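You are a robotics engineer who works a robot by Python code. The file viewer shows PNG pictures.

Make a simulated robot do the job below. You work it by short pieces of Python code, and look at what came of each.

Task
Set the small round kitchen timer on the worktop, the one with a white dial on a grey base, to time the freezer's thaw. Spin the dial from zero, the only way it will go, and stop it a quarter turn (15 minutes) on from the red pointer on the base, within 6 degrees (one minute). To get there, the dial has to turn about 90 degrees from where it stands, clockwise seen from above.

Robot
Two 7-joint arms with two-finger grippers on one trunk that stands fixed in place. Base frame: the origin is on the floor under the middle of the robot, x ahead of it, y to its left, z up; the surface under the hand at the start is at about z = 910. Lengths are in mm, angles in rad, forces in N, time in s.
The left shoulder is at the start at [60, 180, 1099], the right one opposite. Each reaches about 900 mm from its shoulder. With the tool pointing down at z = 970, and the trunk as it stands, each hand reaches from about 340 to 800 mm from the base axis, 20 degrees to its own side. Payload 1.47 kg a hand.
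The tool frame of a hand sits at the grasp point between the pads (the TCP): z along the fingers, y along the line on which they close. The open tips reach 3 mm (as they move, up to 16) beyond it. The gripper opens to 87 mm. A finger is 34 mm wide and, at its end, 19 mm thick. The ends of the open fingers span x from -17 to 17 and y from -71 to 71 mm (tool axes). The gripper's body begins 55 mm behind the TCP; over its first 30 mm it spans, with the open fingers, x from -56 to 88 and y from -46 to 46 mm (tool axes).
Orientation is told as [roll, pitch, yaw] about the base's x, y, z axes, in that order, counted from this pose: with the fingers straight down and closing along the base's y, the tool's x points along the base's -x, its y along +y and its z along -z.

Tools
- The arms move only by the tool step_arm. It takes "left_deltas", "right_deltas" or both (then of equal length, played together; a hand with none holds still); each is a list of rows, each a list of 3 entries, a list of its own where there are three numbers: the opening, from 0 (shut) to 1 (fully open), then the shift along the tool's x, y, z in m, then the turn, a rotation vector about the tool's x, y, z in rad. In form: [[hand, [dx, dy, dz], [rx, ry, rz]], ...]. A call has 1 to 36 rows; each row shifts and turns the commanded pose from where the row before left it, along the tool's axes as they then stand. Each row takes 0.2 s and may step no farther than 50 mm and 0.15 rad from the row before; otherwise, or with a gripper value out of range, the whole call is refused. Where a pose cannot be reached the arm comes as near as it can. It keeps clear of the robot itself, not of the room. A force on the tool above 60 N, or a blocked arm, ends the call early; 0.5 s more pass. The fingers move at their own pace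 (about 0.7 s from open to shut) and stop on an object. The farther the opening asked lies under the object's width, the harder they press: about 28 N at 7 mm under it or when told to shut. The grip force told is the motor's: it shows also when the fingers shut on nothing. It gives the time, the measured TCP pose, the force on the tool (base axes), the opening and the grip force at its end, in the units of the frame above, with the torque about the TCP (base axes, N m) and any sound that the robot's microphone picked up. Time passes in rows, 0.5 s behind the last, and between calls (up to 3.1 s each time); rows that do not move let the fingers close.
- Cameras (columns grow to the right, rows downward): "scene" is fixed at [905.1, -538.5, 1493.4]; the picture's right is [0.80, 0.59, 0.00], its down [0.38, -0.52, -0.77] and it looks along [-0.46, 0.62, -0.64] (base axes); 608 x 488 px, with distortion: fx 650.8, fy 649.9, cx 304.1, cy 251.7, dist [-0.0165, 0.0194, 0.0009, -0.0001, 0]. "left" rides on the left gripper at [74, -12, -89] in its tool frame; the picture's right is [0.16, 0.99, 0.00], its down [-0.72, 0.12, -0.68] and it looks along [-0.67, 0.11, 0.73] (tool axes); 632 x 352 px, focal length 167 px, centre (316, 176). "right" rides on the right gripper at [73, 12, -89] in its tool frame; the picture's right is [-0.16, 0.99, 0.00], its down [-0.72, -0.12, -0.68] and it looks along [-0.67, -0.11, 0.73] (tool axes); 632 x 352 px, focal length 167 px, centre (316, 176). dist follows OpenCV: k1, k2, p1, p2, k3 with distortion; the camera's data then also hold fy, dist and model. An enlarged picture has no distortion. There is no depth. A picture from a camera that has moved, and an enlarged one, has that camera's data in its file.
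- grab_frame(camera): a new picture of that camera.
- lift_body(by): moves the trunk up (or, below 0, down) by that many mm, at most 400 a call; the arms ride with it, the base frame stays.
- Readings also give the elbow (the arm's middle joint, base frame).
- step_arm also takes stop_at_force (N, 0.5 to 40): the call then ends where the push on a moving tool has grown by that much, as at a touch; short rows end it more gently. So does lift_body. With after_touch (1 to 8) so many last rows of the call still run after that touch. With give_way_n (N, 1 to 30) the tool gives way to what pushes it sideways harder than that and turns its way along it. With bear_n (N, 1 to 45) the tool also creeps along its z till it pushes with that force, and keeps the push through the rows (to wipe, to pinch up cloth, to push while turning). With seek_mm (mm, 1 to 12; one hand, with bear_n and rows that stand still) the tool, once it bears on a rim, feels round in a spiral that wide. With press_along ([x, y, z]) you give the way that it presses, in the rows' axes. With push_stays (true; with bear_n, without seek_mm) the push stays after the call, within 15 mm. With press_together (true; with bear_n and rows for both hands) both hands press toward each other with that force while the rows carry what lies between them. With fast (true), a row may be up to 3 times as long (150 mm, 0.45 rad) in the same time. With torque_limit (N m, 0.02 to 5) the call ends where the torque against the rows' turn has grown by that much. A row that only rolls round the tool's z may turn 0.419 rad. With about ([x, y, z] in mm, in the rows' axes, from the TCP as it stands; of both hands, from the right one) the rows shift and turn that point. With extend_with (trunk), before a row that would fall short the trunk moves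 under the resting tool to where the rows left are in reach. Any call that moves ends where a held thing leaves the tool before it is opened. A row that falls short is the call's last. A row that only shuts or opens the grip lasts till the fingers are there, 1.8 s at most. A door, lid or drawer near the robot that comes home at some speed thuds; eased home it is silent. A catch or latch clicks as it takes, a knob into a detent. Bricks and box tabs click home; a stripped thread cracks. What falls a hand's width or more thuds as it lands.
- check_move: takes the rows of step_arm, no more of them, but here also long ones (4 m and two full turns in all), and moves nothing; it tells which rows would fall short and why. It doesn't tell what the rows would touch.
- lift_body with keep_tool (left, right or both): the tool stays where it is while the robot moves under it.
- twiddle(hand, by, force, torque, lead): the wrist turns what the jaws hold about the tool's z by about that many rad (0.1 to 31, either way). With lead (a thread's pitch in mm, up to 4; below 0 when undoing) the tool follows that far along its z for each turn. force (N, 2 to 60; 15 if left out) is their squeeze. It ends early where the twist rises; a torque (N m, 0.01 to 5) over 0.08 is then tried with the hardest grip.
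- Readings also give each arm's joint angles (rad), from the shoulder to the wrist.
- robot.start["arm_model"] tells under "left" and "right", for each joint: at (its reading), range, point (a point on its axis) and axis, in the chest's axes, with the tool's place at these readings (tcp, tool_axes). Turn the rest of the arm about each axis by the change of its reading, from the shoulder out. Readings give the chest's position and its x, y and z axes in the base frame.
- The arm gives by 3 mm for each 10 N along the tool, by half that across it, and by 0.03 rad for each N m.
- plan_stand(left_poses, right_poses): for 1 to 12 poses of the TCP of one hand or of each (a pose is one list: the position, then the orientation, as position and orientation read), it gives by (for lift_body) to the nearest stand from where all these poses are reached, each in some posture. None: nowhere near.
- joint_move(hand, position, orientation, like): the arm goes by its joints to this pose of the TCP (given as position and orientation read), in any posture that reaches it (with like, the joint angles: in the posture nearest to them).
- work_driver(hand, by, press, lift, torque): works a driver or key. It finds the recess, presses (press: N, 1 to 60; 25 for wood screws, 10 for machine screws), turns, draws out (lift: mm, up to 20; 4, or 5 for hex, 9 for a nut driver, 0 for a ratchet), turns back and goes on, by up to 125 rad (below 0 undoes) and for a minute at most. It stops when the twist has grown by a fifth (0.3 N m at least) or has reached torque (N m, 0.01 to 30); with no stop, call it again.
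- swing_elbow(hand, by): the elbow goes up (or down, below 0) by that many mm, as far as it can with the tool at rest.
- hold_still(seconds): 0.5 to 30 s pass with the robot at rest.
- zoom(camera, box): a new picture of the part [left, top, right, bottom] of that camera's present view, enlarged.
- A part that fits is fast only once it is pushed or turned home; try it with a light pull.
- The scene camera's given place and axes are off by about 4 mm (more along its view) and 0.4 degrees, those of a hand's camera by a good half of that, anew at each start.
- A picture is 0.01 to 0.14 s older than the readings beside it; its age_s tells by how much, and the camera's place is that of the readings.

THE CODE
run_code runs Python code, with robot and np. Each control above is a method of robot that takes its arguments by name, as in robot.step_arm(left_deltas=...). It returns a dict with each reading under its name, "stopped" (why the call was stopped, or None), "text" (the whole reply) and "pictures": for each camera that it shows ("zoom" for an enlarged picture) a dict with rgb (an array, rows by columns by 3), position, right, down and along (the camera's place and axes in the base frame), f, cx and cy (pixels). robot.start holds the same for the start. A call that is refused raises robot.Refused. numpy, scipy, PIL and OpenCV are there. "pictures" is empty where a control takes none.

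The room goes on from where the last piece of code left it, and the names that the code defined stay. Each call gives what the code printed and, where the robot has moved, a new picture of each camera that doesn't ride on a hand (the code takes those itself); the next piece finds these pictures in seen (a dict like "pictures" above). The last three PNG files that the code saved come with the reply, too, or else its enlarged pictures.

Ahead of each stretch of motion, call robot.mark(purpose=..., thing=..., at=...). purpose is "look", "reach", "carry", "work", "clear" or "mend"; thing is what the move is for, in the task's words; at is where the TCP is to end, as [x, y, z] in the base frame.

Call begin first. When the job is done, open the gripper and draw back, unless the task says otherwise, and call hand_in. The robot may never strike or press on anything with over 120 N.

Request:
begin()

```text
The code runs in /workdir/runs/start0.
t: 0.0
left_position: [622.2, 107.2, 1095.6]
left_orientation: [0.001, -0.001, -0.001]
left_ft_force: [-0.4, 1.0, 0.2]
left_ft_torque: [0.0, -0.01, -0.02]
left_gripper_width: 86.7
left_gripper_force: 0.0
left_joint angles: [-0.243, 0.675, -0.016, 1.33, -0.351, 1.239, 0.363]
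left_elbow: [311.8, 214.2, 1365.2]
right_position: [448.0, -218.3, 1184.0]
right_orientation: [0.001, 0.0, 0.0]
right_ft_force: [0.0, -0.3, -0.4]
right_ft_torque: [-0.01, -0.01, 0.03]
right_gripper_width: 86.7
right_gripper_force: 0.1
right_joint angles: [-0.049, 0.075, 0.108, 1.866, -0.37, 1.278, 0.278]
right_elbow: [127.7, -294.9, 1439.1]
trunk travel left (down, up): [-98.0, 132.0]
chest position: [29.1, -0.1, 1098.9]
chest axes: [[1.0, 0.0, 0.0], [0.0, 1.0, 0.0], [0.0, 0.0, 1.0]]
at 0 s; pictures: scene
```

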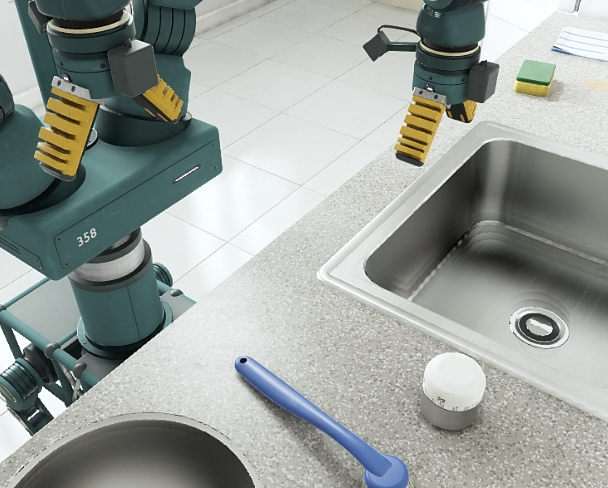

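```python
from PIL import Image
import cv2
def save(p,n,s=1):
    im=Image.fromarray(p['rgb'].astype(np.uint8))
    if s!=1: im=im.resize((int(im.width*s),int(im.height*s)),Image.LANCZOS)
    im.save(n)
z=robot.zoom(camera='scene',box=[403,340,503,440])['pictures']['zoom']
print({k:v for k,v in z.items() if k!='rgb'}, z['rgb'].shape)
save(z,'z.png')
L=robot.grab_frame(camera='left')['pictures']['left'];save(L,'l.png',2)
R=robot.grab_frame(camera='right')['pictures']['right'];save(R,'r.png',2)
for p in (L,R): print({k:v for k,v in p.items() if k!='rgb'})
print(robot.start['arm_model'])
```

```text
{'position': array([ 905.1, -538.5, 1493.4]), 'right': array([0.8043, 0.5943, 0.    ]), 'down': array([ 0.3821, -0.5172, -0.7659]), 'along': array([-0.4551,  0.616 , -0.643 ]), 'f': 3153.5, 'cx': -418.7, 'cy': -428.7, 'age_s': 0.091} (486, 608, 3)
{'position': array([ 550. ,   95.1, 1185. ]), 'right': array([-1.587e-01,  9.873e-01, -8.000e-04]), 'down': array([0.7235, 0.1168, 0.6805]), 'along': array([ 0.6719,  0.1074, -0.7328]), 'f': 167.3, 'cx': 316.0, 'cy': 176.0, 'age_s': 0.087}
{'position': array([ 373.1, -207.1, 1272.2]), 'right': array([ 1.579e-01,  9.875e-01, -2.000e-04]), 'down': array([ 0.7234, -0.1154,  0.6807]), 'along': array([ 0.6721, -0.1077, -0.7326]), 'f': 167.3, 'cx': 316.0, 'cy': 176.0, 'age_s': 0.083}
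{'left': {'at': [-0.2433, 0.67632, -0.01623, 1.32942, -0.35011, 1.23849, 0.36268], 'range': [[-2.25147, 2.25147], [-1.46608, 2.05949], [-2.56563, 2.56563], [0.03491, 2.56563], [-2.86234, 2.86234], [-2.00713, 2.00713], [-3.00197, 3.00197]], 'point': [[30.0, 122.9, -155.6], [30.0, 179.7, 0.0], [96.3, 193.4, 85.7], [279.7, 211.4, 265.7], [390.0, 183.3, 263.9], [592.0, 106.7, 189.4], [592.0, 106.7, 119.4]], 'axis': [[0.0, 0.3429, 0.9394], [0.2409, 0.9117, -0.3328], [-0.6075, -0.1258, -0.7843], [0.2285, 0.918, -0.3242], [-0.8839, 0.3352, 0.3262], [0.3546, 0.935, 0.0], [-0.0001, 0.0, 1.0]], 'slides': [False, False, False, False, False, False, False], 'tcp': [592.0, 106.7, -3.0], 'tool_axes': [[-1.0, -0.0001, -0.0001], [-0.0001, 1.0, 0.0], [0.0001, 0.0, -1.0]]}, 'right': {'at': [-0.04887, 0.07557, 0.10804, 1.86523, -0.37001, 1.2781, 0.27838], 'range': [[-2.25147, 2.25147], [-1.46608, 2.05949], [-2.56563, 2.56563], [0.03491, 2.56563], [-2.86234, 2.86234], [-2.00713, 2.00713], [-3.00197, 3.00197]], 'point': [[30.0, -122.9, -155.6], [30.0, -179.7, 0.0], [38.2, -216.7, 102.4], [94.4, -296.4, 340.8], [206.8, -278.4, 343.3], [417.1, -218.3, 277.4], [417.1, -218.3, 207.4]], 'axis': [[0.0, 0.3429, -0.9394], [-0.0488, 0.9383, 0.3425], [0.0754, -0.3385, 0.938], [-0.156, 0.9251, 0.3463], [0.9206, 0.2632, -0.2885], [-0.2749, 0.9615, 0.0002], [0.0, 0.0002, -1.0]], 'slides': [False, False, False, False, False, False, False], 'tcp': [417.2, -218.2, 85.0], 'tool_axes': [[-1.0, -0.0001, 0.0], [-0.0001, 1.0, 0.0002], [0.0, 0.0002, -1.0]]}}
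at 0 s; pictures: z.png, l.png, r.png
```

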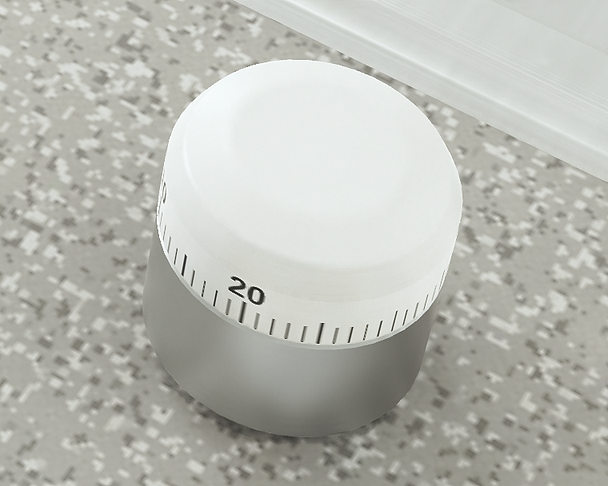

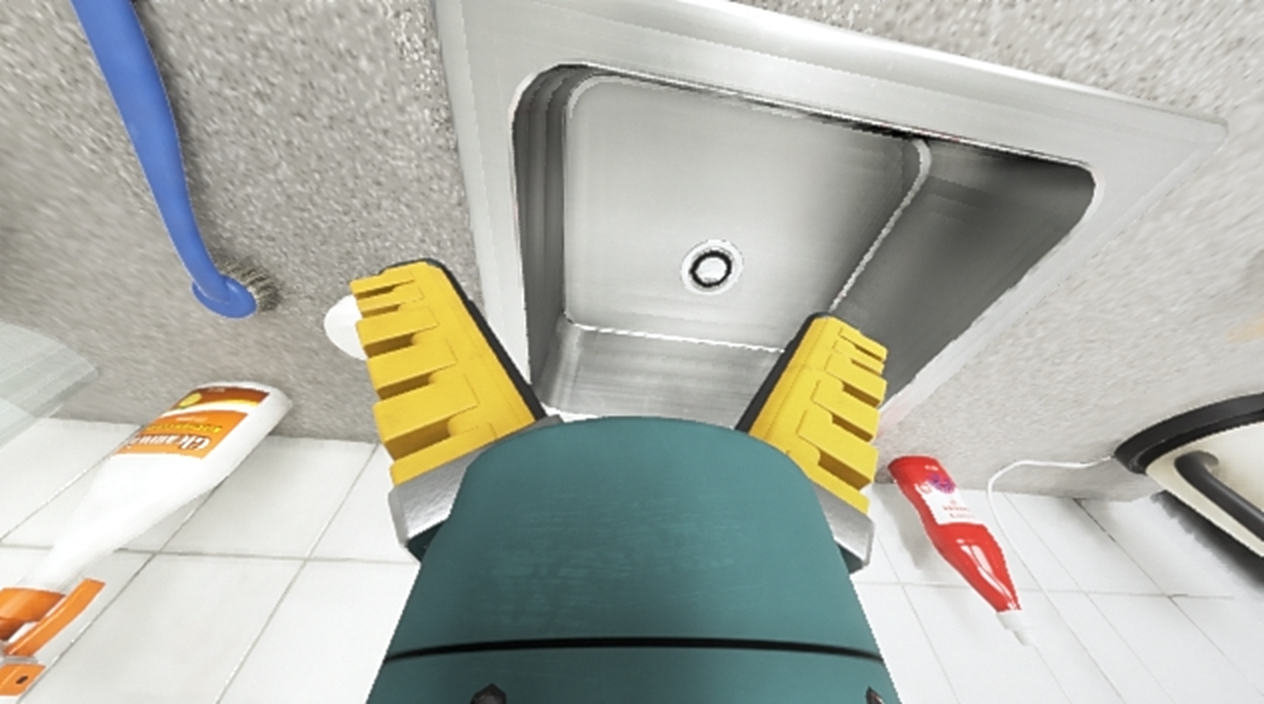

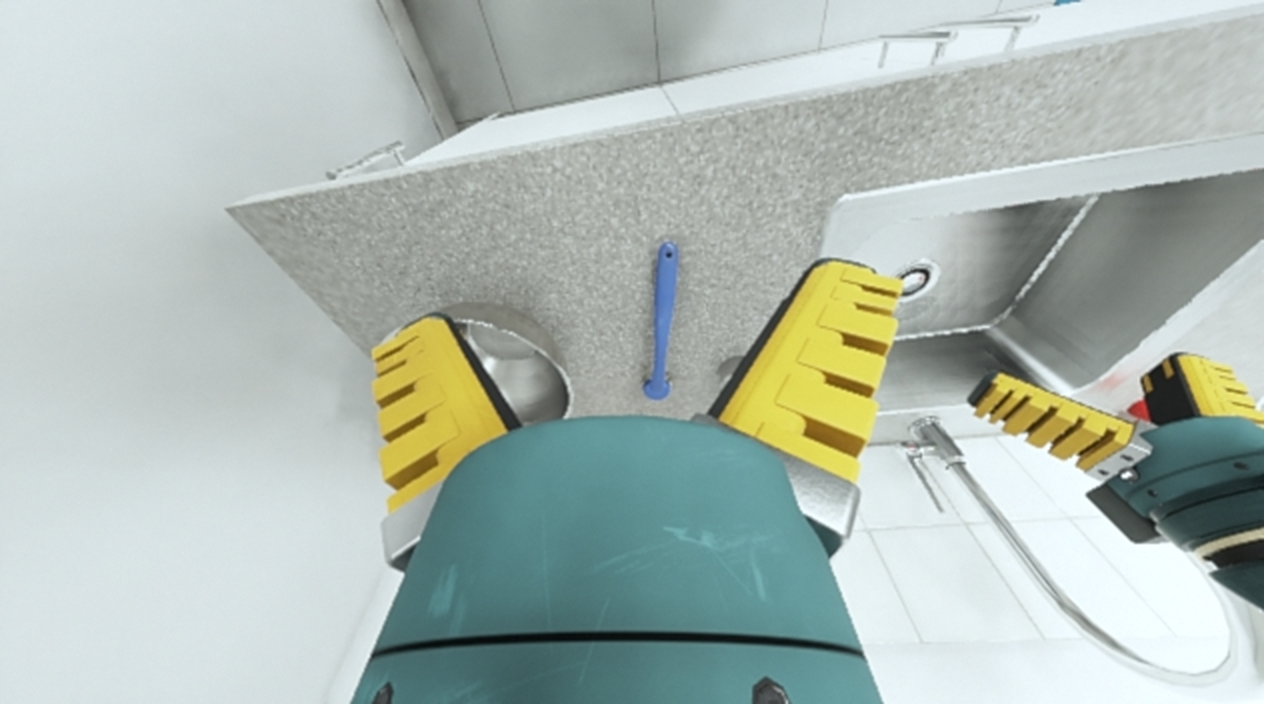

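```python
def ray(p,u,v):
    d=np.array(p['along'])+np.array(p['right'])*(u-p['cx'])/p['f']+np.array(p['down'])*(v-p['cy'])/p.get('fy',p['f'])
    return np.array(p['position'],float),d/np.linalg.norm(d)
def onz(p,u,v,zz):
    o,d=ray(p,u,v);return o+d*(zz-o[2])/d[2]
def proj(p,P):
    P=np.atleast_2d(P)-np.array(p['position'])
    zc=P@np.array(p['along'])
    return np.c_[p['cx']+p['f']*(P@np.array(p['right']))/zc,p['cy']+p['f']*(P@np.array(p['down']))/zc]
z0=z
for uv in [(300,437),(143,310),(415,380),(200,408)]: print(onz(z,*uv,910))
save(z,'z.png',2)
zl=robot.zoom(camera='left',box=[130,120,230,200])['pictures']['zoom'];save(zl,'zl.png',2)
zr=robot.zoom(camera='right',box=[330,160,410,220])['pictures']['zoom'];save(zr,'zr.png',2)
print(zl['rgb'].shape)
```

```text
[ 790.98377266 -121.78958789  910.        ]
[ 747.38221201 -112.37393785  910.        ]
[804.68682265 -93.35713684 910.        ]
[ 770.0276184  -128.03481335  910.        ]
(352, 632, 3)
at 0 s; pictures: z.png, zl.png, zr.png
```

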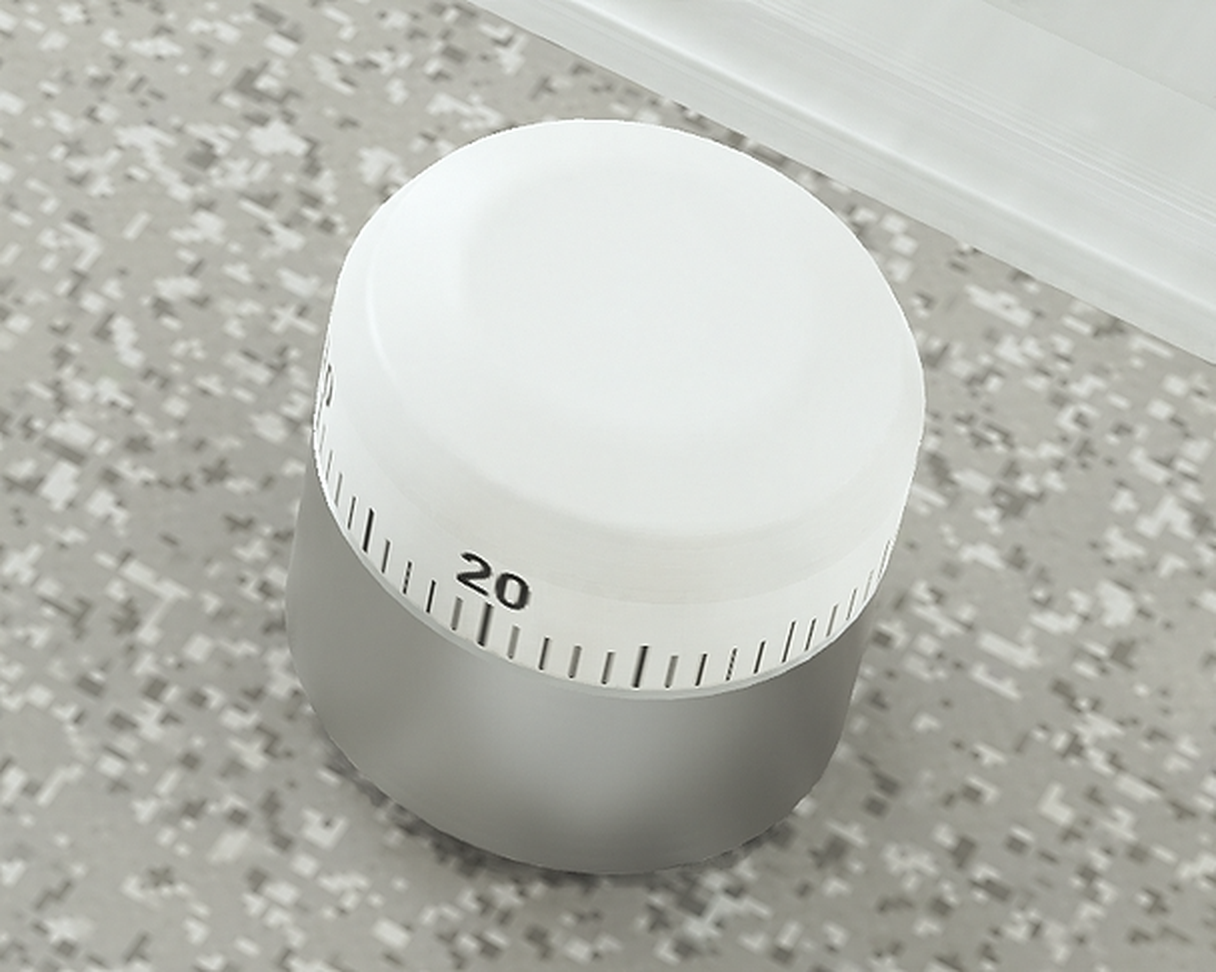

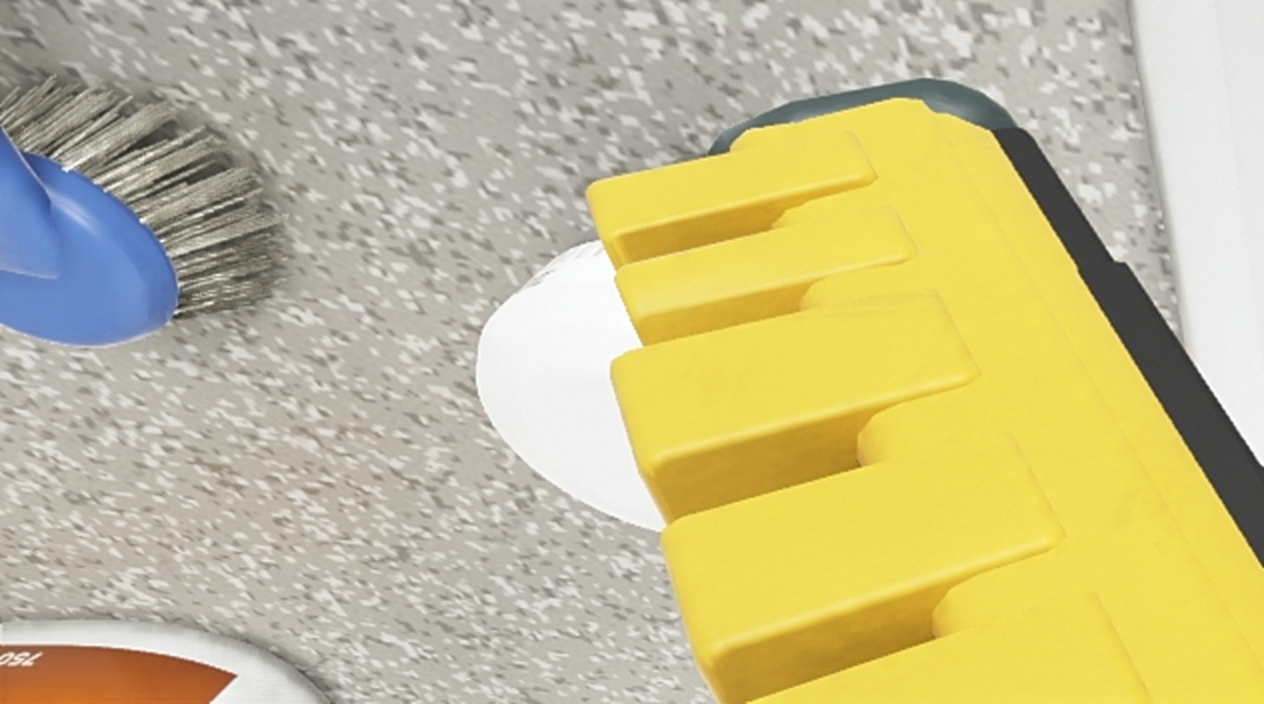

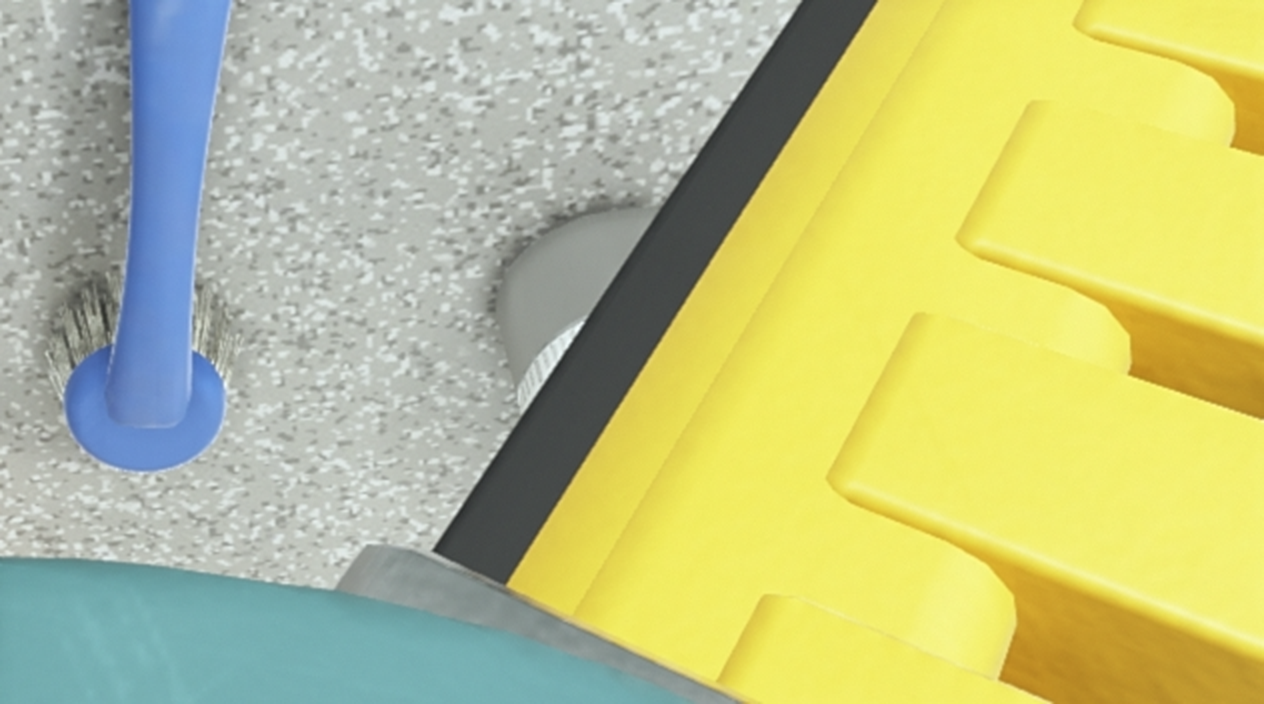

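```python
from scipy.optimize import least_squares
bot=np.array([(300,675),(340,750),(400,812),(500,858),(600,874),(700,865),(770,830),(820,770)])/2
rim=np.array([(316,460),(330,505),(380,577),(450,635),(550,683),(640,698),(720,692),(800,662),(860,615)])/2
def res(x):
    cx,cy,r,h,r2=x
    a=[np.linalg.norm(onz(z0,*q,910)[:2]-[cx,cy])-r for q in bot]
    b=[np.linalg.norm(onz(z0,*q,910+h)[:2]-[cx,cy])-r2 for q in rim]
    return a+b
s=least_squares(res,[775,-97,31,30,31]);print(s.x,np.round(s.fun,2))
cx,cy,r,h,r2=s.x
for n,q in [(15,(364,551)),(20,(482,645)),(25,(639,686)),(30,(785,660))]:
    P=onz(z0,q[0]/2,q[1]/2,910+h+1.2);print(n,P,np.degrees(np.arctan2(P[1]-cy,P[0]-cx)),np.hypot(P[1]-cy,P[0]-cx))
def circ(c,r,zz):
    t=np.linspace(0,2*np.pi,90);return np.c_[c[0]+r*np.cos(t),c[1]+r*np.sin(t),zz+0*t]
def overlay(p,curves,n,s=2):
    im=cv2.resize(p['rgb'].astype(np.uint8),None,fx=s,fy=s,interpolation=cv2.INTER_CUBIC)
    for c in curves:
        cv2.polylines(im,[np.round(proj(p,c)*s).astype(np.int32)],False,(255,0,0),1)
    Image.fromarray(im).save(n)
cs=[circ((cx,cy),r,910),circ((cx,cy),r2,910+h),circ((cx,cy),r2,910+h+15),circ((cx,cy),r2-4,910+h+24),circ((cx,cy),r2-14,910+h+29)]
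overlay(z0,cs,'z.png');overlay(zl,cs,'zl.png');overlay(zr,cs,'zr.png')
```

```text
[773.89374253 -96.92926891  30.5052274   33.22748647  31.40005712] [-0.27 -0.11  0.41 -0.12 -0.34  0.18  0.21  0.02  0.16  0.15 -0.13 -0.18
  0.17  0.13  0.01 -0.22 -0.1 ]
15 [ 759.05076192 -124.62046364  944.42748647] -118.19211240965217 31.41840765112892
20 [ 774.86569962 -128.07571824  944.42748647] -88.21260612249549 31.16161110596327
25 [ 790.52423171 -122.97923965  944.42748647] -57.445545569116824 30.905891766326043
30 [ 801.39694368 -110.84914486  944.42748647] -26.844810735373166 30.825136174328634
at 0 s; pictures: z.png, zl.png, zr.png
```

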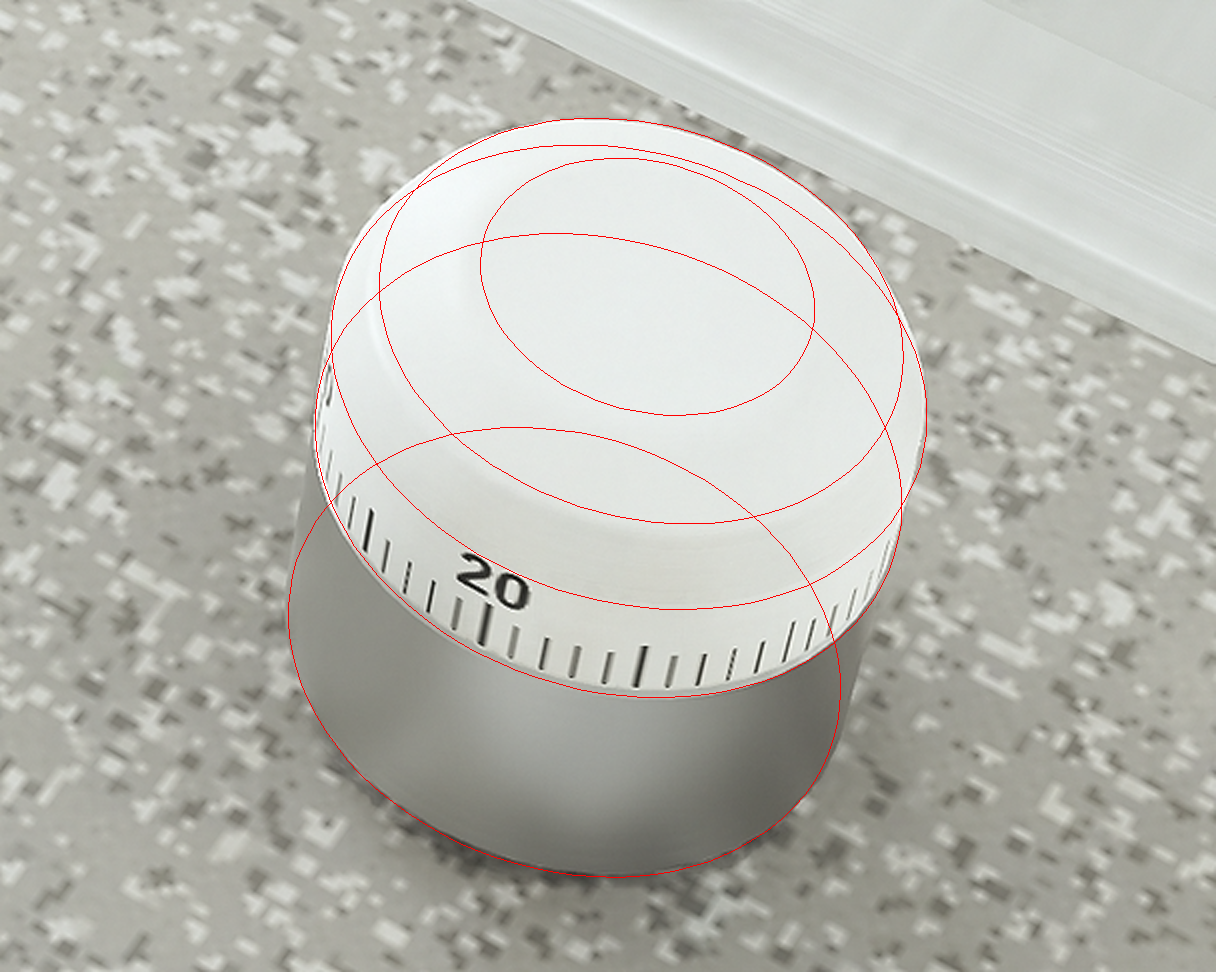

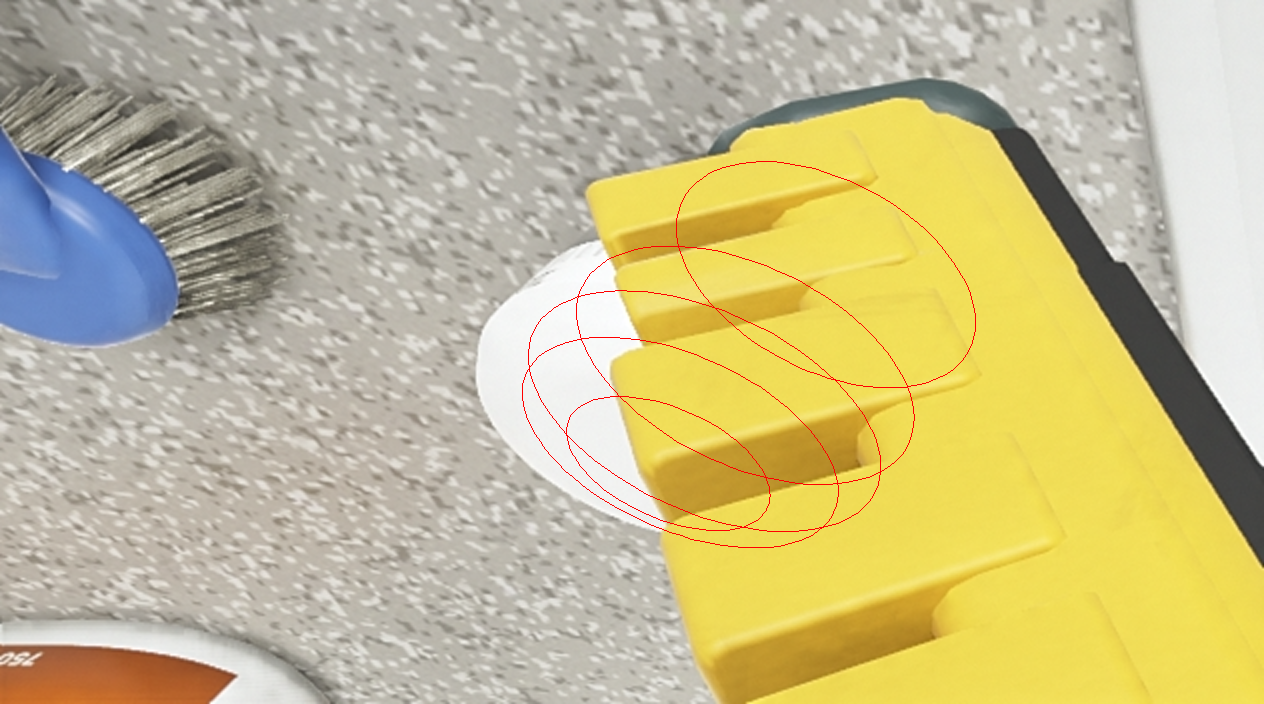

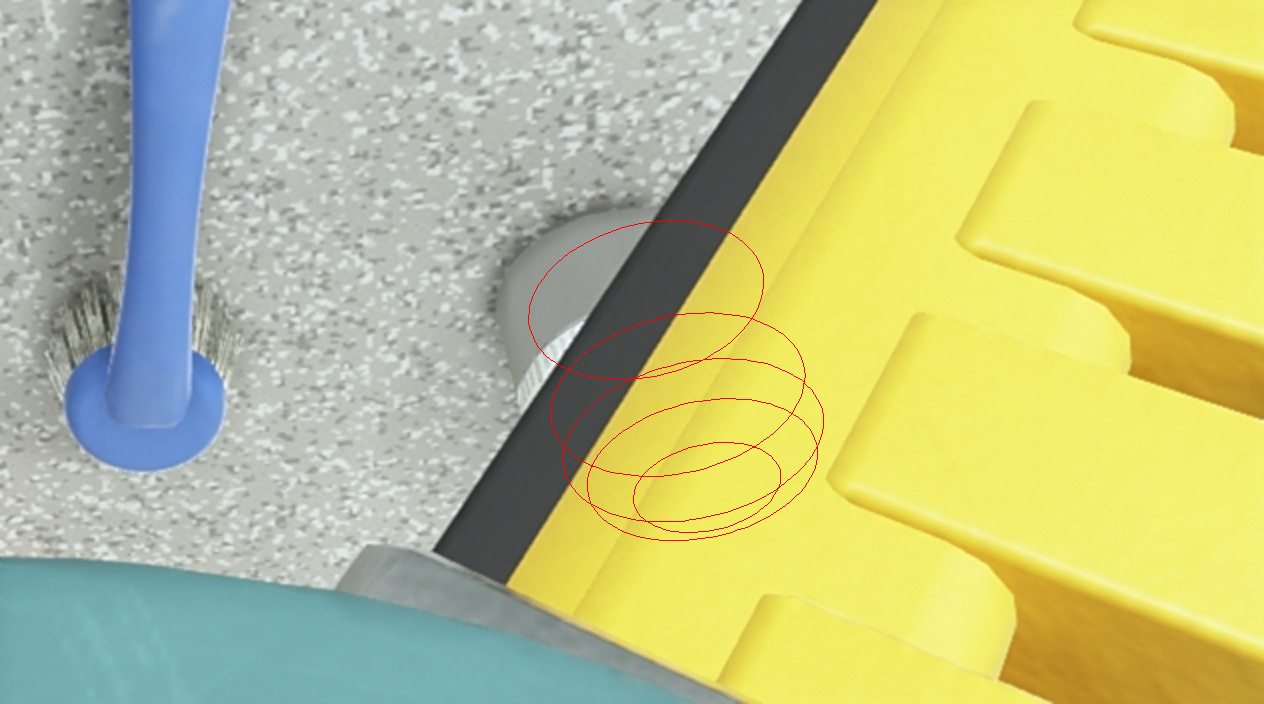

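```python
a=robot.zoom(camera='scene',box=[350,10,530,180])['pictures']['zoom'];save(a,'a.png',2)
b=robot.zoom(camera='scene',box=[10,20,210,190])['pictures']['zoom'];save(b,'b.png',2)
for yaws in [(0.785,0,-0.785),(0,-0.8,-1.57),(1.57,0.8,0),(0.3,-0.5,-1.3)]:
    try:
        r_=robot.plan_stand(right_poses=[[772,-105,zz,0,0,y] for y in yaws for zz in (957,1020)])
        print(yaws,r_['text'])
    except Exception as e: print(e)
```

```text
(0.785, 0, -0.785) by: None
(0, -0.8, -1.57) by: None
(1.57, 0.8, 0) by: None
(0.3, -0.5, -1.3) by: None
at 0 s; pictures: scene, a.png, b.png
```

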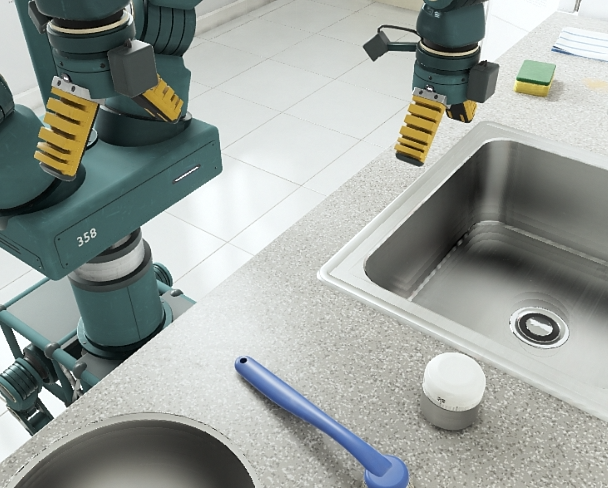

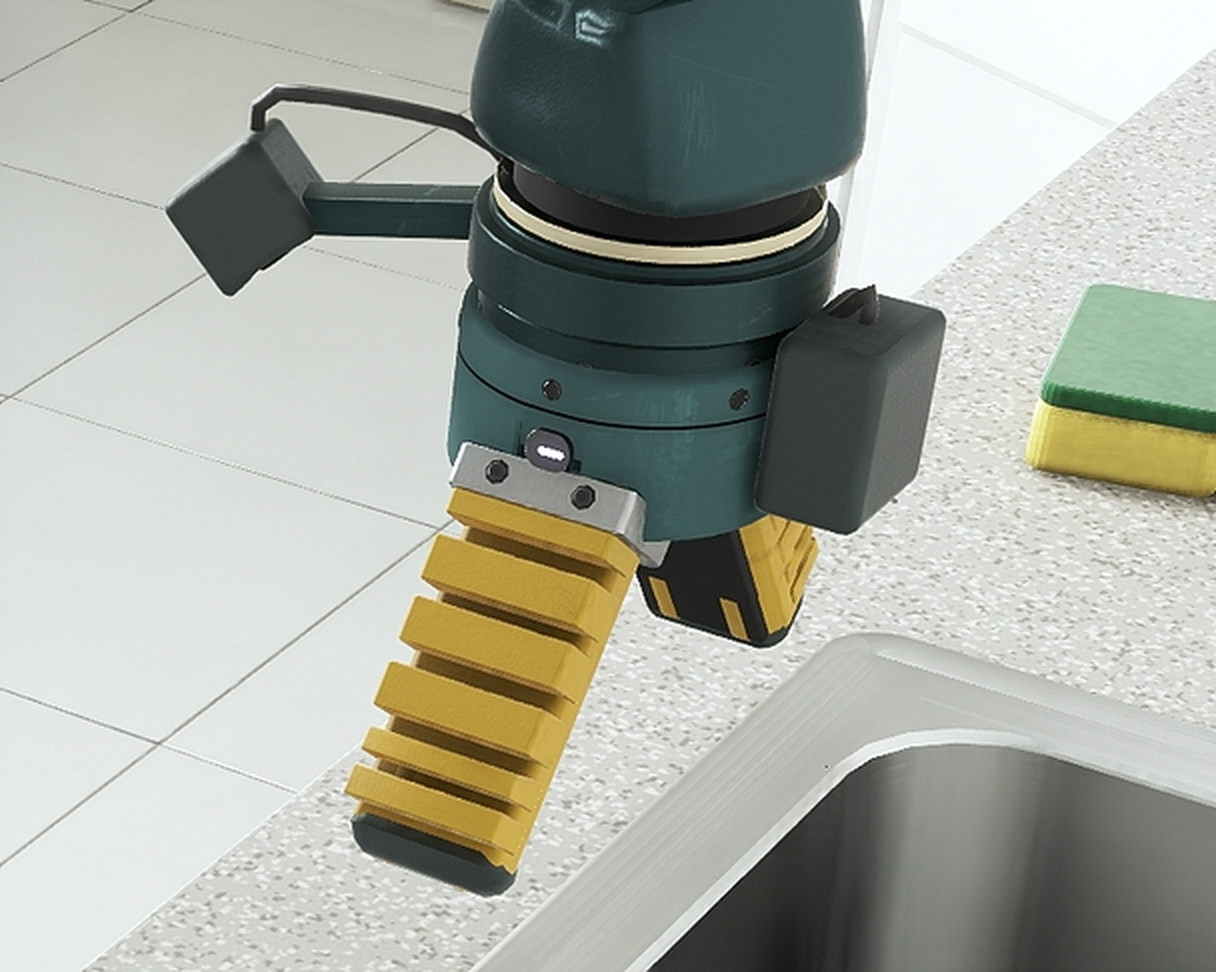

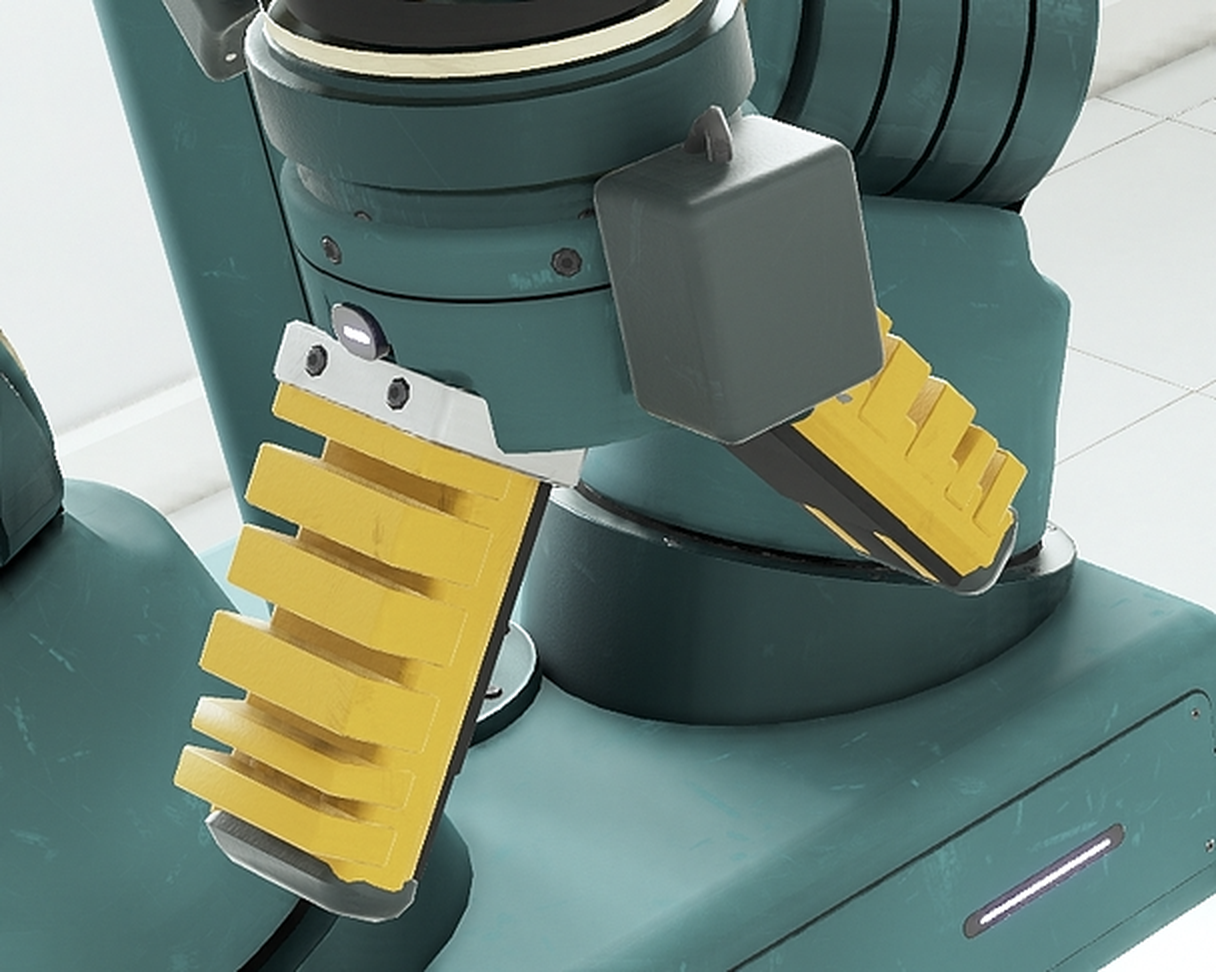

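```python
from scipy.spatial.transform import Rotation as Rot
R0=np.diag([-1.,1,-1])
def Rof(o): return Rot.from_euler('xyz',o).as_matrix()@R0
def Oof(Rm): return Rot.from_matrix(Rm@R0).as_euler('xyz')
def row(p0,Ra,p1,Rb,g):
    return [float(g),(Ra.T@(np.array(p1)-np.array(p0))/1000).tolist(),Rot.from_matrix(Ra.T@Rb).as_rotvec().tolist()]
st=robot.start
pr=np.array(st['right_position']);Rr=Rof(st['right_orientation'])
pl=np.array(st['left_position']);Rl=Rof(st['left_orientation'])
for x in (740,755,765,772):
  for y in (0.8,0,-0.8,-1.57):
    print(x,y,robot.plan_stand(right_poses=[[x,-105,957,0,0,y]])['text'],'|',robot.check_move(right_deltas=[row(pr,Rr,[x,-105,957],Rof([0,0,y]),1)])['text'])
```

```text
740 0.8 by: None | every row is in reach
740 0 by: None | every row is in reach
740 -0.8 by: None | every row is in reach
740 -1.57 by: None | every row is in reach
755 0.8 by: None | every row is in reach
755 0 by: None | every row is in reach
755 -0.8 by: None | every row is in reach
755 -1.57 by: None | every row is in reach
765 0.8 by: None | right hand would fall short: row 1 (row 1: the arm is stretched; short by 7.0 mm and 0.017 rad; no clear posture reaches the last pose from here; it does with the tool turned by [-0.367, -0.384, 0.0] rad about the base axes; with extend_with the robot looks for a place from which the rows are in reach)
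765 0 by: None | right hand would fall short: row 1 (row 1: the arm is stretched; short by 7.0 mm and 0.0 rad; no clear posture reaches the last pose from here; it does with the tool turned by [0.367, -0.367, 0.0] rad about the base axes; with extend_with the robot looks for a place from which the rows are in reach)
765 -0.8 by: None | right hand would fall short: row 1 (row 1: the arm is stretched; short by 7.0 mm and 0.017 rad; no clear posture reaches the last pose from here; it does with the tool turned by [0.367, -0.384, 0.0] rad about the base axes; with extend_with the robot looks for a place from which the rows are in reach)
765 -1.57 by: None | right hand would fall short: row 1 (row 1: the arm is stretched; short by 7.0 mm and 0.017 rad; no clear posture reaches the last pose from here; it does with the tool turned by [0.367, -0.367, 0.0] rad about the base axes; with extend_with the robot looks for a place from which the rows are in reach)
772 0.8 by: None | right hand would fall short: row 1 (row 1: the arm is stretched; short by 16.0 mm and 0.035 rad; no clear posture reaches the last pose from here; it does with the tool turned by [0.384, -0.367, 0.0] rad about the base axes; with extend_with the robot looks for a place from which the rows are in reach)
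772 0 by: None | right hand would fall short: row 1 (row 1: the arm is stretched; short by 16.0 mm and 0.0 rad; no clear posture reaches the last pose from here; it does with the tool turned by [0.367, -0.367, 0.0] rad about the base axes; with extend_with the robot looks for a place from which the rows are in reach)
772 -0.8 by: None | right hand would fall short: row 1 (row 1: the arm is stretched; short by 16.0 mm and 0.035 rad; no clear posture reaches the last pose from here; it does with the tool turned by [0.367, -0.384, 0.0] rad about the base axes; with extend_with the robot looks for a place from which the rows are in reach)
772 -1.57 by: None | right hand would fall short: row 1 (row 1: the arm is stretched; short by 16.0 mm and 0.052 rad; no clear posture reaches the last pose from here; it does with the tool turned by [0.367, -0.367, 0.0] rad about the base axes; with extend_with the robot looks for a place from which the rows are in reach)
at 0 s; pictures: scene
```

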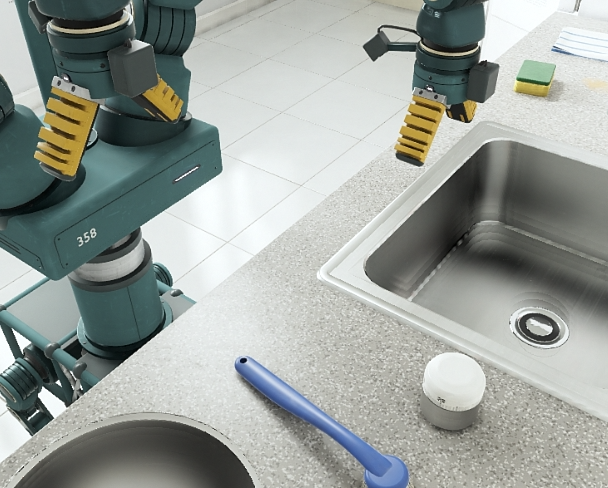

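```python
def ontool(p,u,v,pos,Rm,x=17):
    o,d=ray(p,u,v);o=Rm.T@(o-pos);d=Rm.T@d
    return o+d*(x-o[0])/d[0]
for q in [(812,268),(708,412),(448,320),(521,425)]: print(q,ontool(R,q[0]/2,q[1]/2,pr,Rr,15).round(1))
for q in [(797,0),(433,550)]: print(q,ontool(zr,q[0]/2,q[1]/2,pr,Rr,15).round(1))
print('bottle',onz(L,140,200,910),'brush',onz(zr,72,200,945))
def Rt(yaw,tilt): return Rof([0,-np.radians(tilt),np.radians(yaw)])
print(Rt(0,18)[:,2])
for tilt in (12,15,18):
    ps=[(pr,Rr),(np.array([772,-105,957])-60*Rt(51,tilt)[:,2],Rt(51,tilt))]+[(np.array([772,-105,957]),Rt(y,tilt)) for y in (51,20,-10,-39,-55)]+[(np.array([772,-105,957])-90*Rt(-39,tilt)[:,2],Rt(-39,tilt))]
    rows=[row(*ps[i],*ps[i+1],1) for i in range(len(ps)-1)]
    print(tilt,robot.check_move(right_deltas=rows)['text'])
```

```text
(812, 268) [15.  58.3  5.9]
(708, 412) [ 15.   18.1 -44.5]
(448, 320) [ 15.  -63.1   4.3]
(521, 425) [ 15.  -24.2 -43.2]
(797, 0) [ 15.   38.6 -16.5]
(433, 550) [ 15.   17.6 -44.9]
bottle [ 958.65739804 -301.3511399   910.        ] brush [ 751.43698655 -230.39713871  945.        ]
[ 0.30901699  0.         -0.95105652]
12 every row is in reach
15 every row is in reach
18 every row is in reach
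at 0 s; pictures: scene
```

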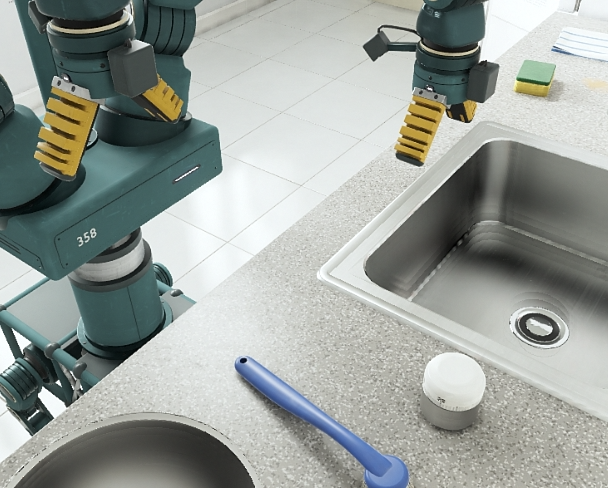

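```python
from scipy.spatial.transform import Slerp
def path(p0,Ra,p1,Rb,n,g0,g1=None):
    g1=g0 if g1 is None else g1
    sl=Slerp([0,1],Rot.from_matrix([Ra,Rb]));t=np.linspace(0,1,n+1);s=(1-np.cos(np.pi*t))/2
    P=[(np.array(p0)+(np.array(p1)-np.array(p0))*k,sl(min(max(k,0),1)).as_matrix()) for k in s]
    return [row(*P[i],*P[i+1],g0+(g1-g0)*s[i+1]) for i in range(n)]
Rg=Rt(51,15)
pre=np.array([770,-105,960])-55*Rg[:,2]
rows=path(pr,Rr,pre,Rg,13,1)
print(robot.check_move(right_deltas=rows)['text'])
robot.mark(purpose='reach',thing='kitchen timer dial',at=pre.round(1).tolist())
o=robot.step_arm(right_deltas=rows);print(o['text'])
R1=robot.grab_frame(camera='right')['pictures']['right'];save(R1,'r.png',2)
u,v=proj(R1,[770,-105,940])[0]
z1=robot.zoom(camera='right',box=[int(u-108),int(v-60),int(u+108),int(v+60)])['pictures']['zoom'];save(z1,'z.png',2)
```

```text
every row is in reach
t: 3.1
left_position: [622.1, 107.2, 1095.7]
left_orientation: [0.001, -0.001, -0.001]
left_ft_force: [0.3, -0.1, 0.1]
left_ft_torque: [0.01, -0.01, 0.02]
left_gripper_width: 86.7
left_gripper_force: 0.1
left_joint angles: [-0.243, 0.675, -0.016, 1.33, -0.351, 1.239, 0.363]
left_elbow: [311.8, 214.2, 1365.2]
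right_position: [759.8, -115.7, 1012.8]
right_orientation: [-0.003, -0.256, 0.889]
right_ft_force: [0.1, -0.5, -0.4]
right_ft_torque: [0.02, 0.03, -0.01]
right_gripper_width: 86.7
right_gripper_force: 0.1
right_joint angles: [0.009, 1.086, 0.267, 0.771, -0.435, 1.178, -0.674]
right_elbow: [397.7, -220.2, 1230.9]
right joints allow a turn about the tool's z of: [4.014, -2.443]
trunk travel left (down, up): [-98.0, 132.0]
chest position: [29.1, -0.1, 1098.9]
chest axes: [[1.0, 0.0, 0.0], [0.0, 1.0, 0.0], [0.0, 0.0, 1.0]]
at 3 s; pictures: scene, r.png, z.png
```

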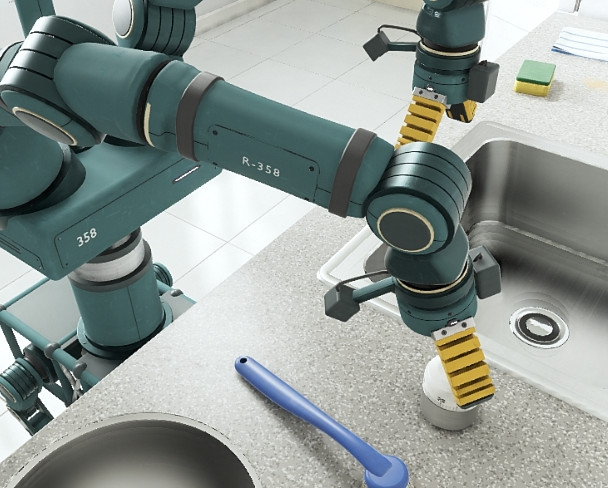

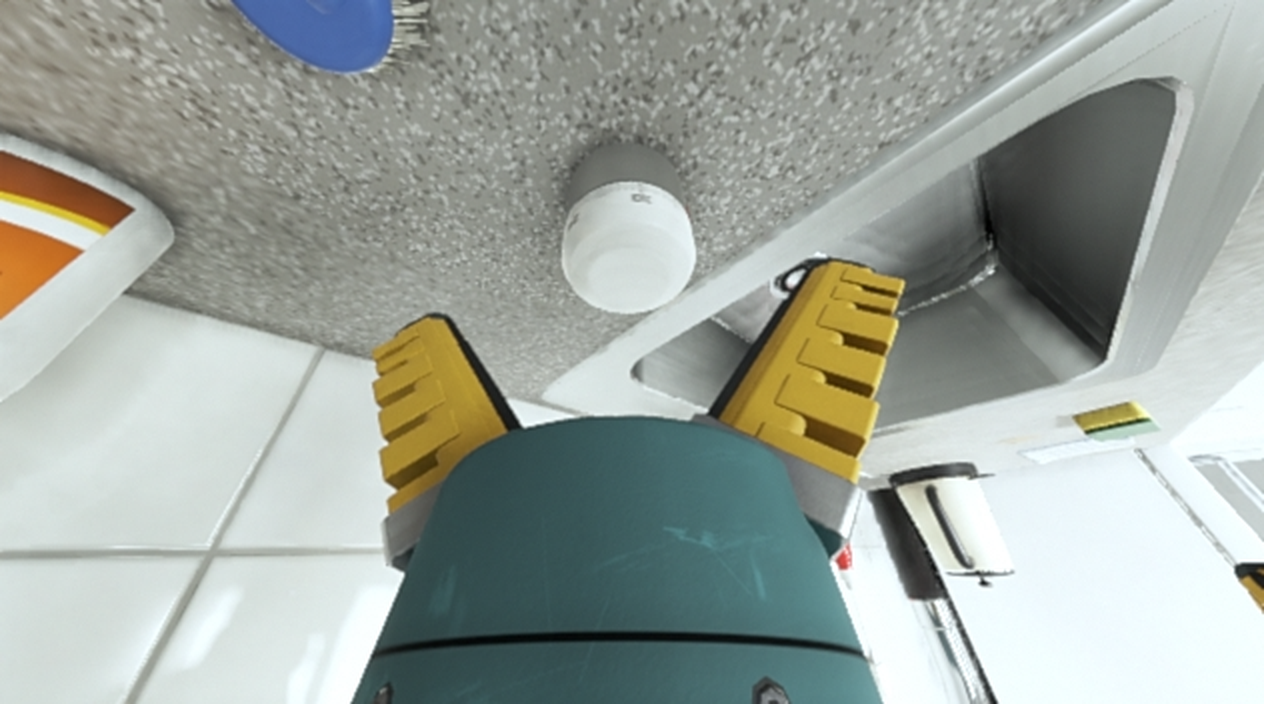

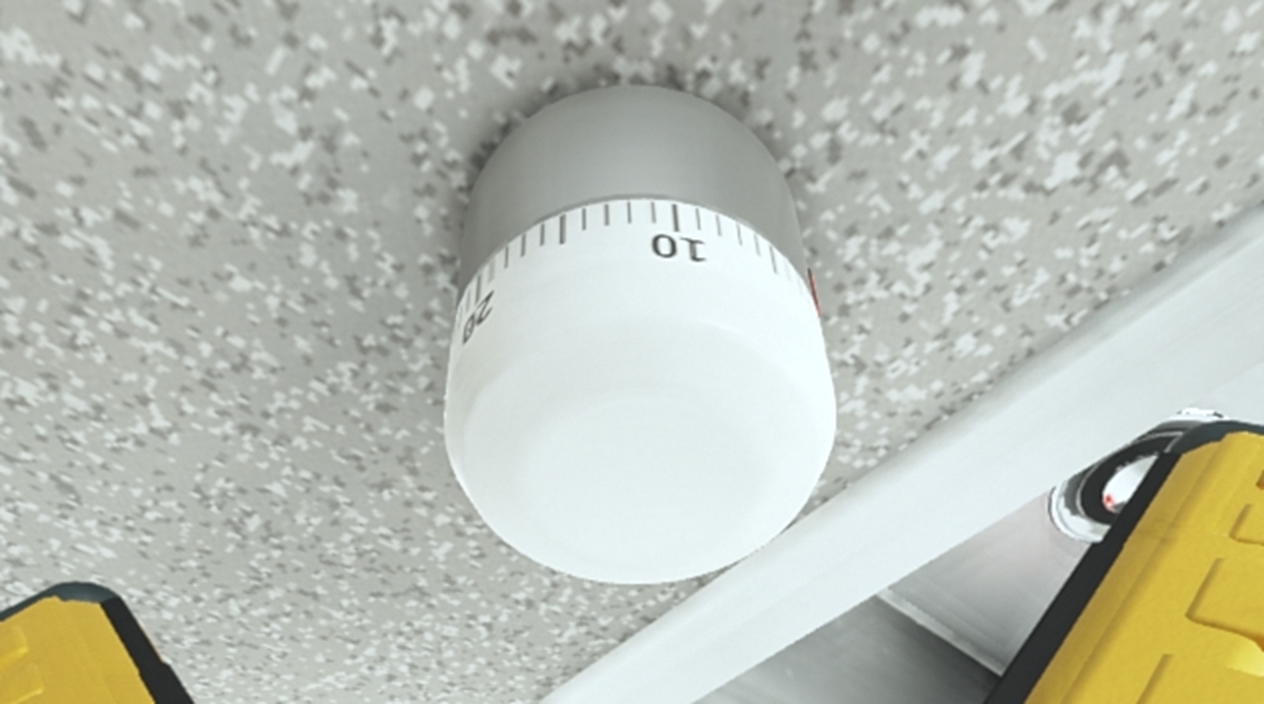

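```python
bot1=np.array([(480,172),(510,135),(550,104),(590,89),(630,84),(680,91),(720,107),(760,141),(785,185)])/2
rim1=np.array([(470,284),(500,250),(540,222),(590,204),(640,198),(690,204),(740,223),(780,254),(805,285)])/2
top1=np.array([(480,520),(540,564),(640,584),(720,570),(790,524)])/2
def res(x,z00=None):
    cx,cy,zt=x
    a=[np.linalg.norm(onz(z1,*q,zt)[:2]-[cx,cy])-30.5 for q in bot1]
    b=[np.linalg.norm(onz(z1,*q,zt+33.5)[:2]-[cx,cy])-31.3 for q in rim1]
    c=[np.linalg.norm(onz(z1,*q,zt+57.2)[:2]-[cx,cy])-27.4 for q in top1]
    return a+b+c
s=least_squares(res,[770,-105,910]);print(s.x,np.round(s.fun,2))
def model(c,zt,k=1): return [circ(c,30.5*k,zt),circ(c,31.3*k,zt+33.3*k),circ(c,31.3*k,zt+49*k),circ(c,27.4*k,zt+57.2*k),circ(c,17.4*k,zt+61*k)]
overlay(z1,model(s.x[:2],s.x[2]),'z.png')
for n,q in [(10,(675,204)),(15,(563,215)),(5,(771,249)),(20,(479,276))]:
    P=onz(z1,q[0]/2,q[1]/2,s.x[2]+34.4);print(n,np.degrees(np.arctan2(P[1]-s.x[1],P[0]-s.x[0])),np.hypot(P[1]-s.x[1],P[0]-s.x[0]))
p1=np.array(o['right_position']);Rm1=Rof(o['right_orientation'])
print(Rm1.T@(z1['position']-p1), Rr.T@(R['position']-pr))
a=robot.zoom(camera='scene',box=[380,300,540,440])['pictures']['zoom']
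T=lambda q:p1+np.array(q)@Rm1.T
overlay(a,[T([[17,-57,3],[-17,-57,3],[-17,-71,-9],[17,-71,-9],[17,-57,3]]),T([[17,57,3],[-17,57,3],[-17,71,-9],[17,71,-9],[17,57,3]])],'a.png')
L1=robot.grab_frame(camera='left')['pictures']['left'];save(L1,'l.png',2)
```

```text
[ 770.6964294  -104.08539339  911.07270501] [ 0.41 -0.06  0.11  0.1   0.11  0.08  0.26  0.23  0.1  -0.11 -0.31 -0.26
 -0.26 -0.17 -0.17 -0.14 -0.24 -0.02  0.67 -0.23 -0.57 -0.06  0.36]
10 -148.57234365312496 31.20210377552873
15 -118.44226898581742 31.112528882816047
5 -178.99982213564485 31.000233252694606
20 -87.76894376189334 31.0147972160245
[ 73.93029719  12.5771045  -89.36950039] [ 74.9         11.28819439 -88.1887559 ]
at 3 s; pictures: z.png, a.png, l.png
```

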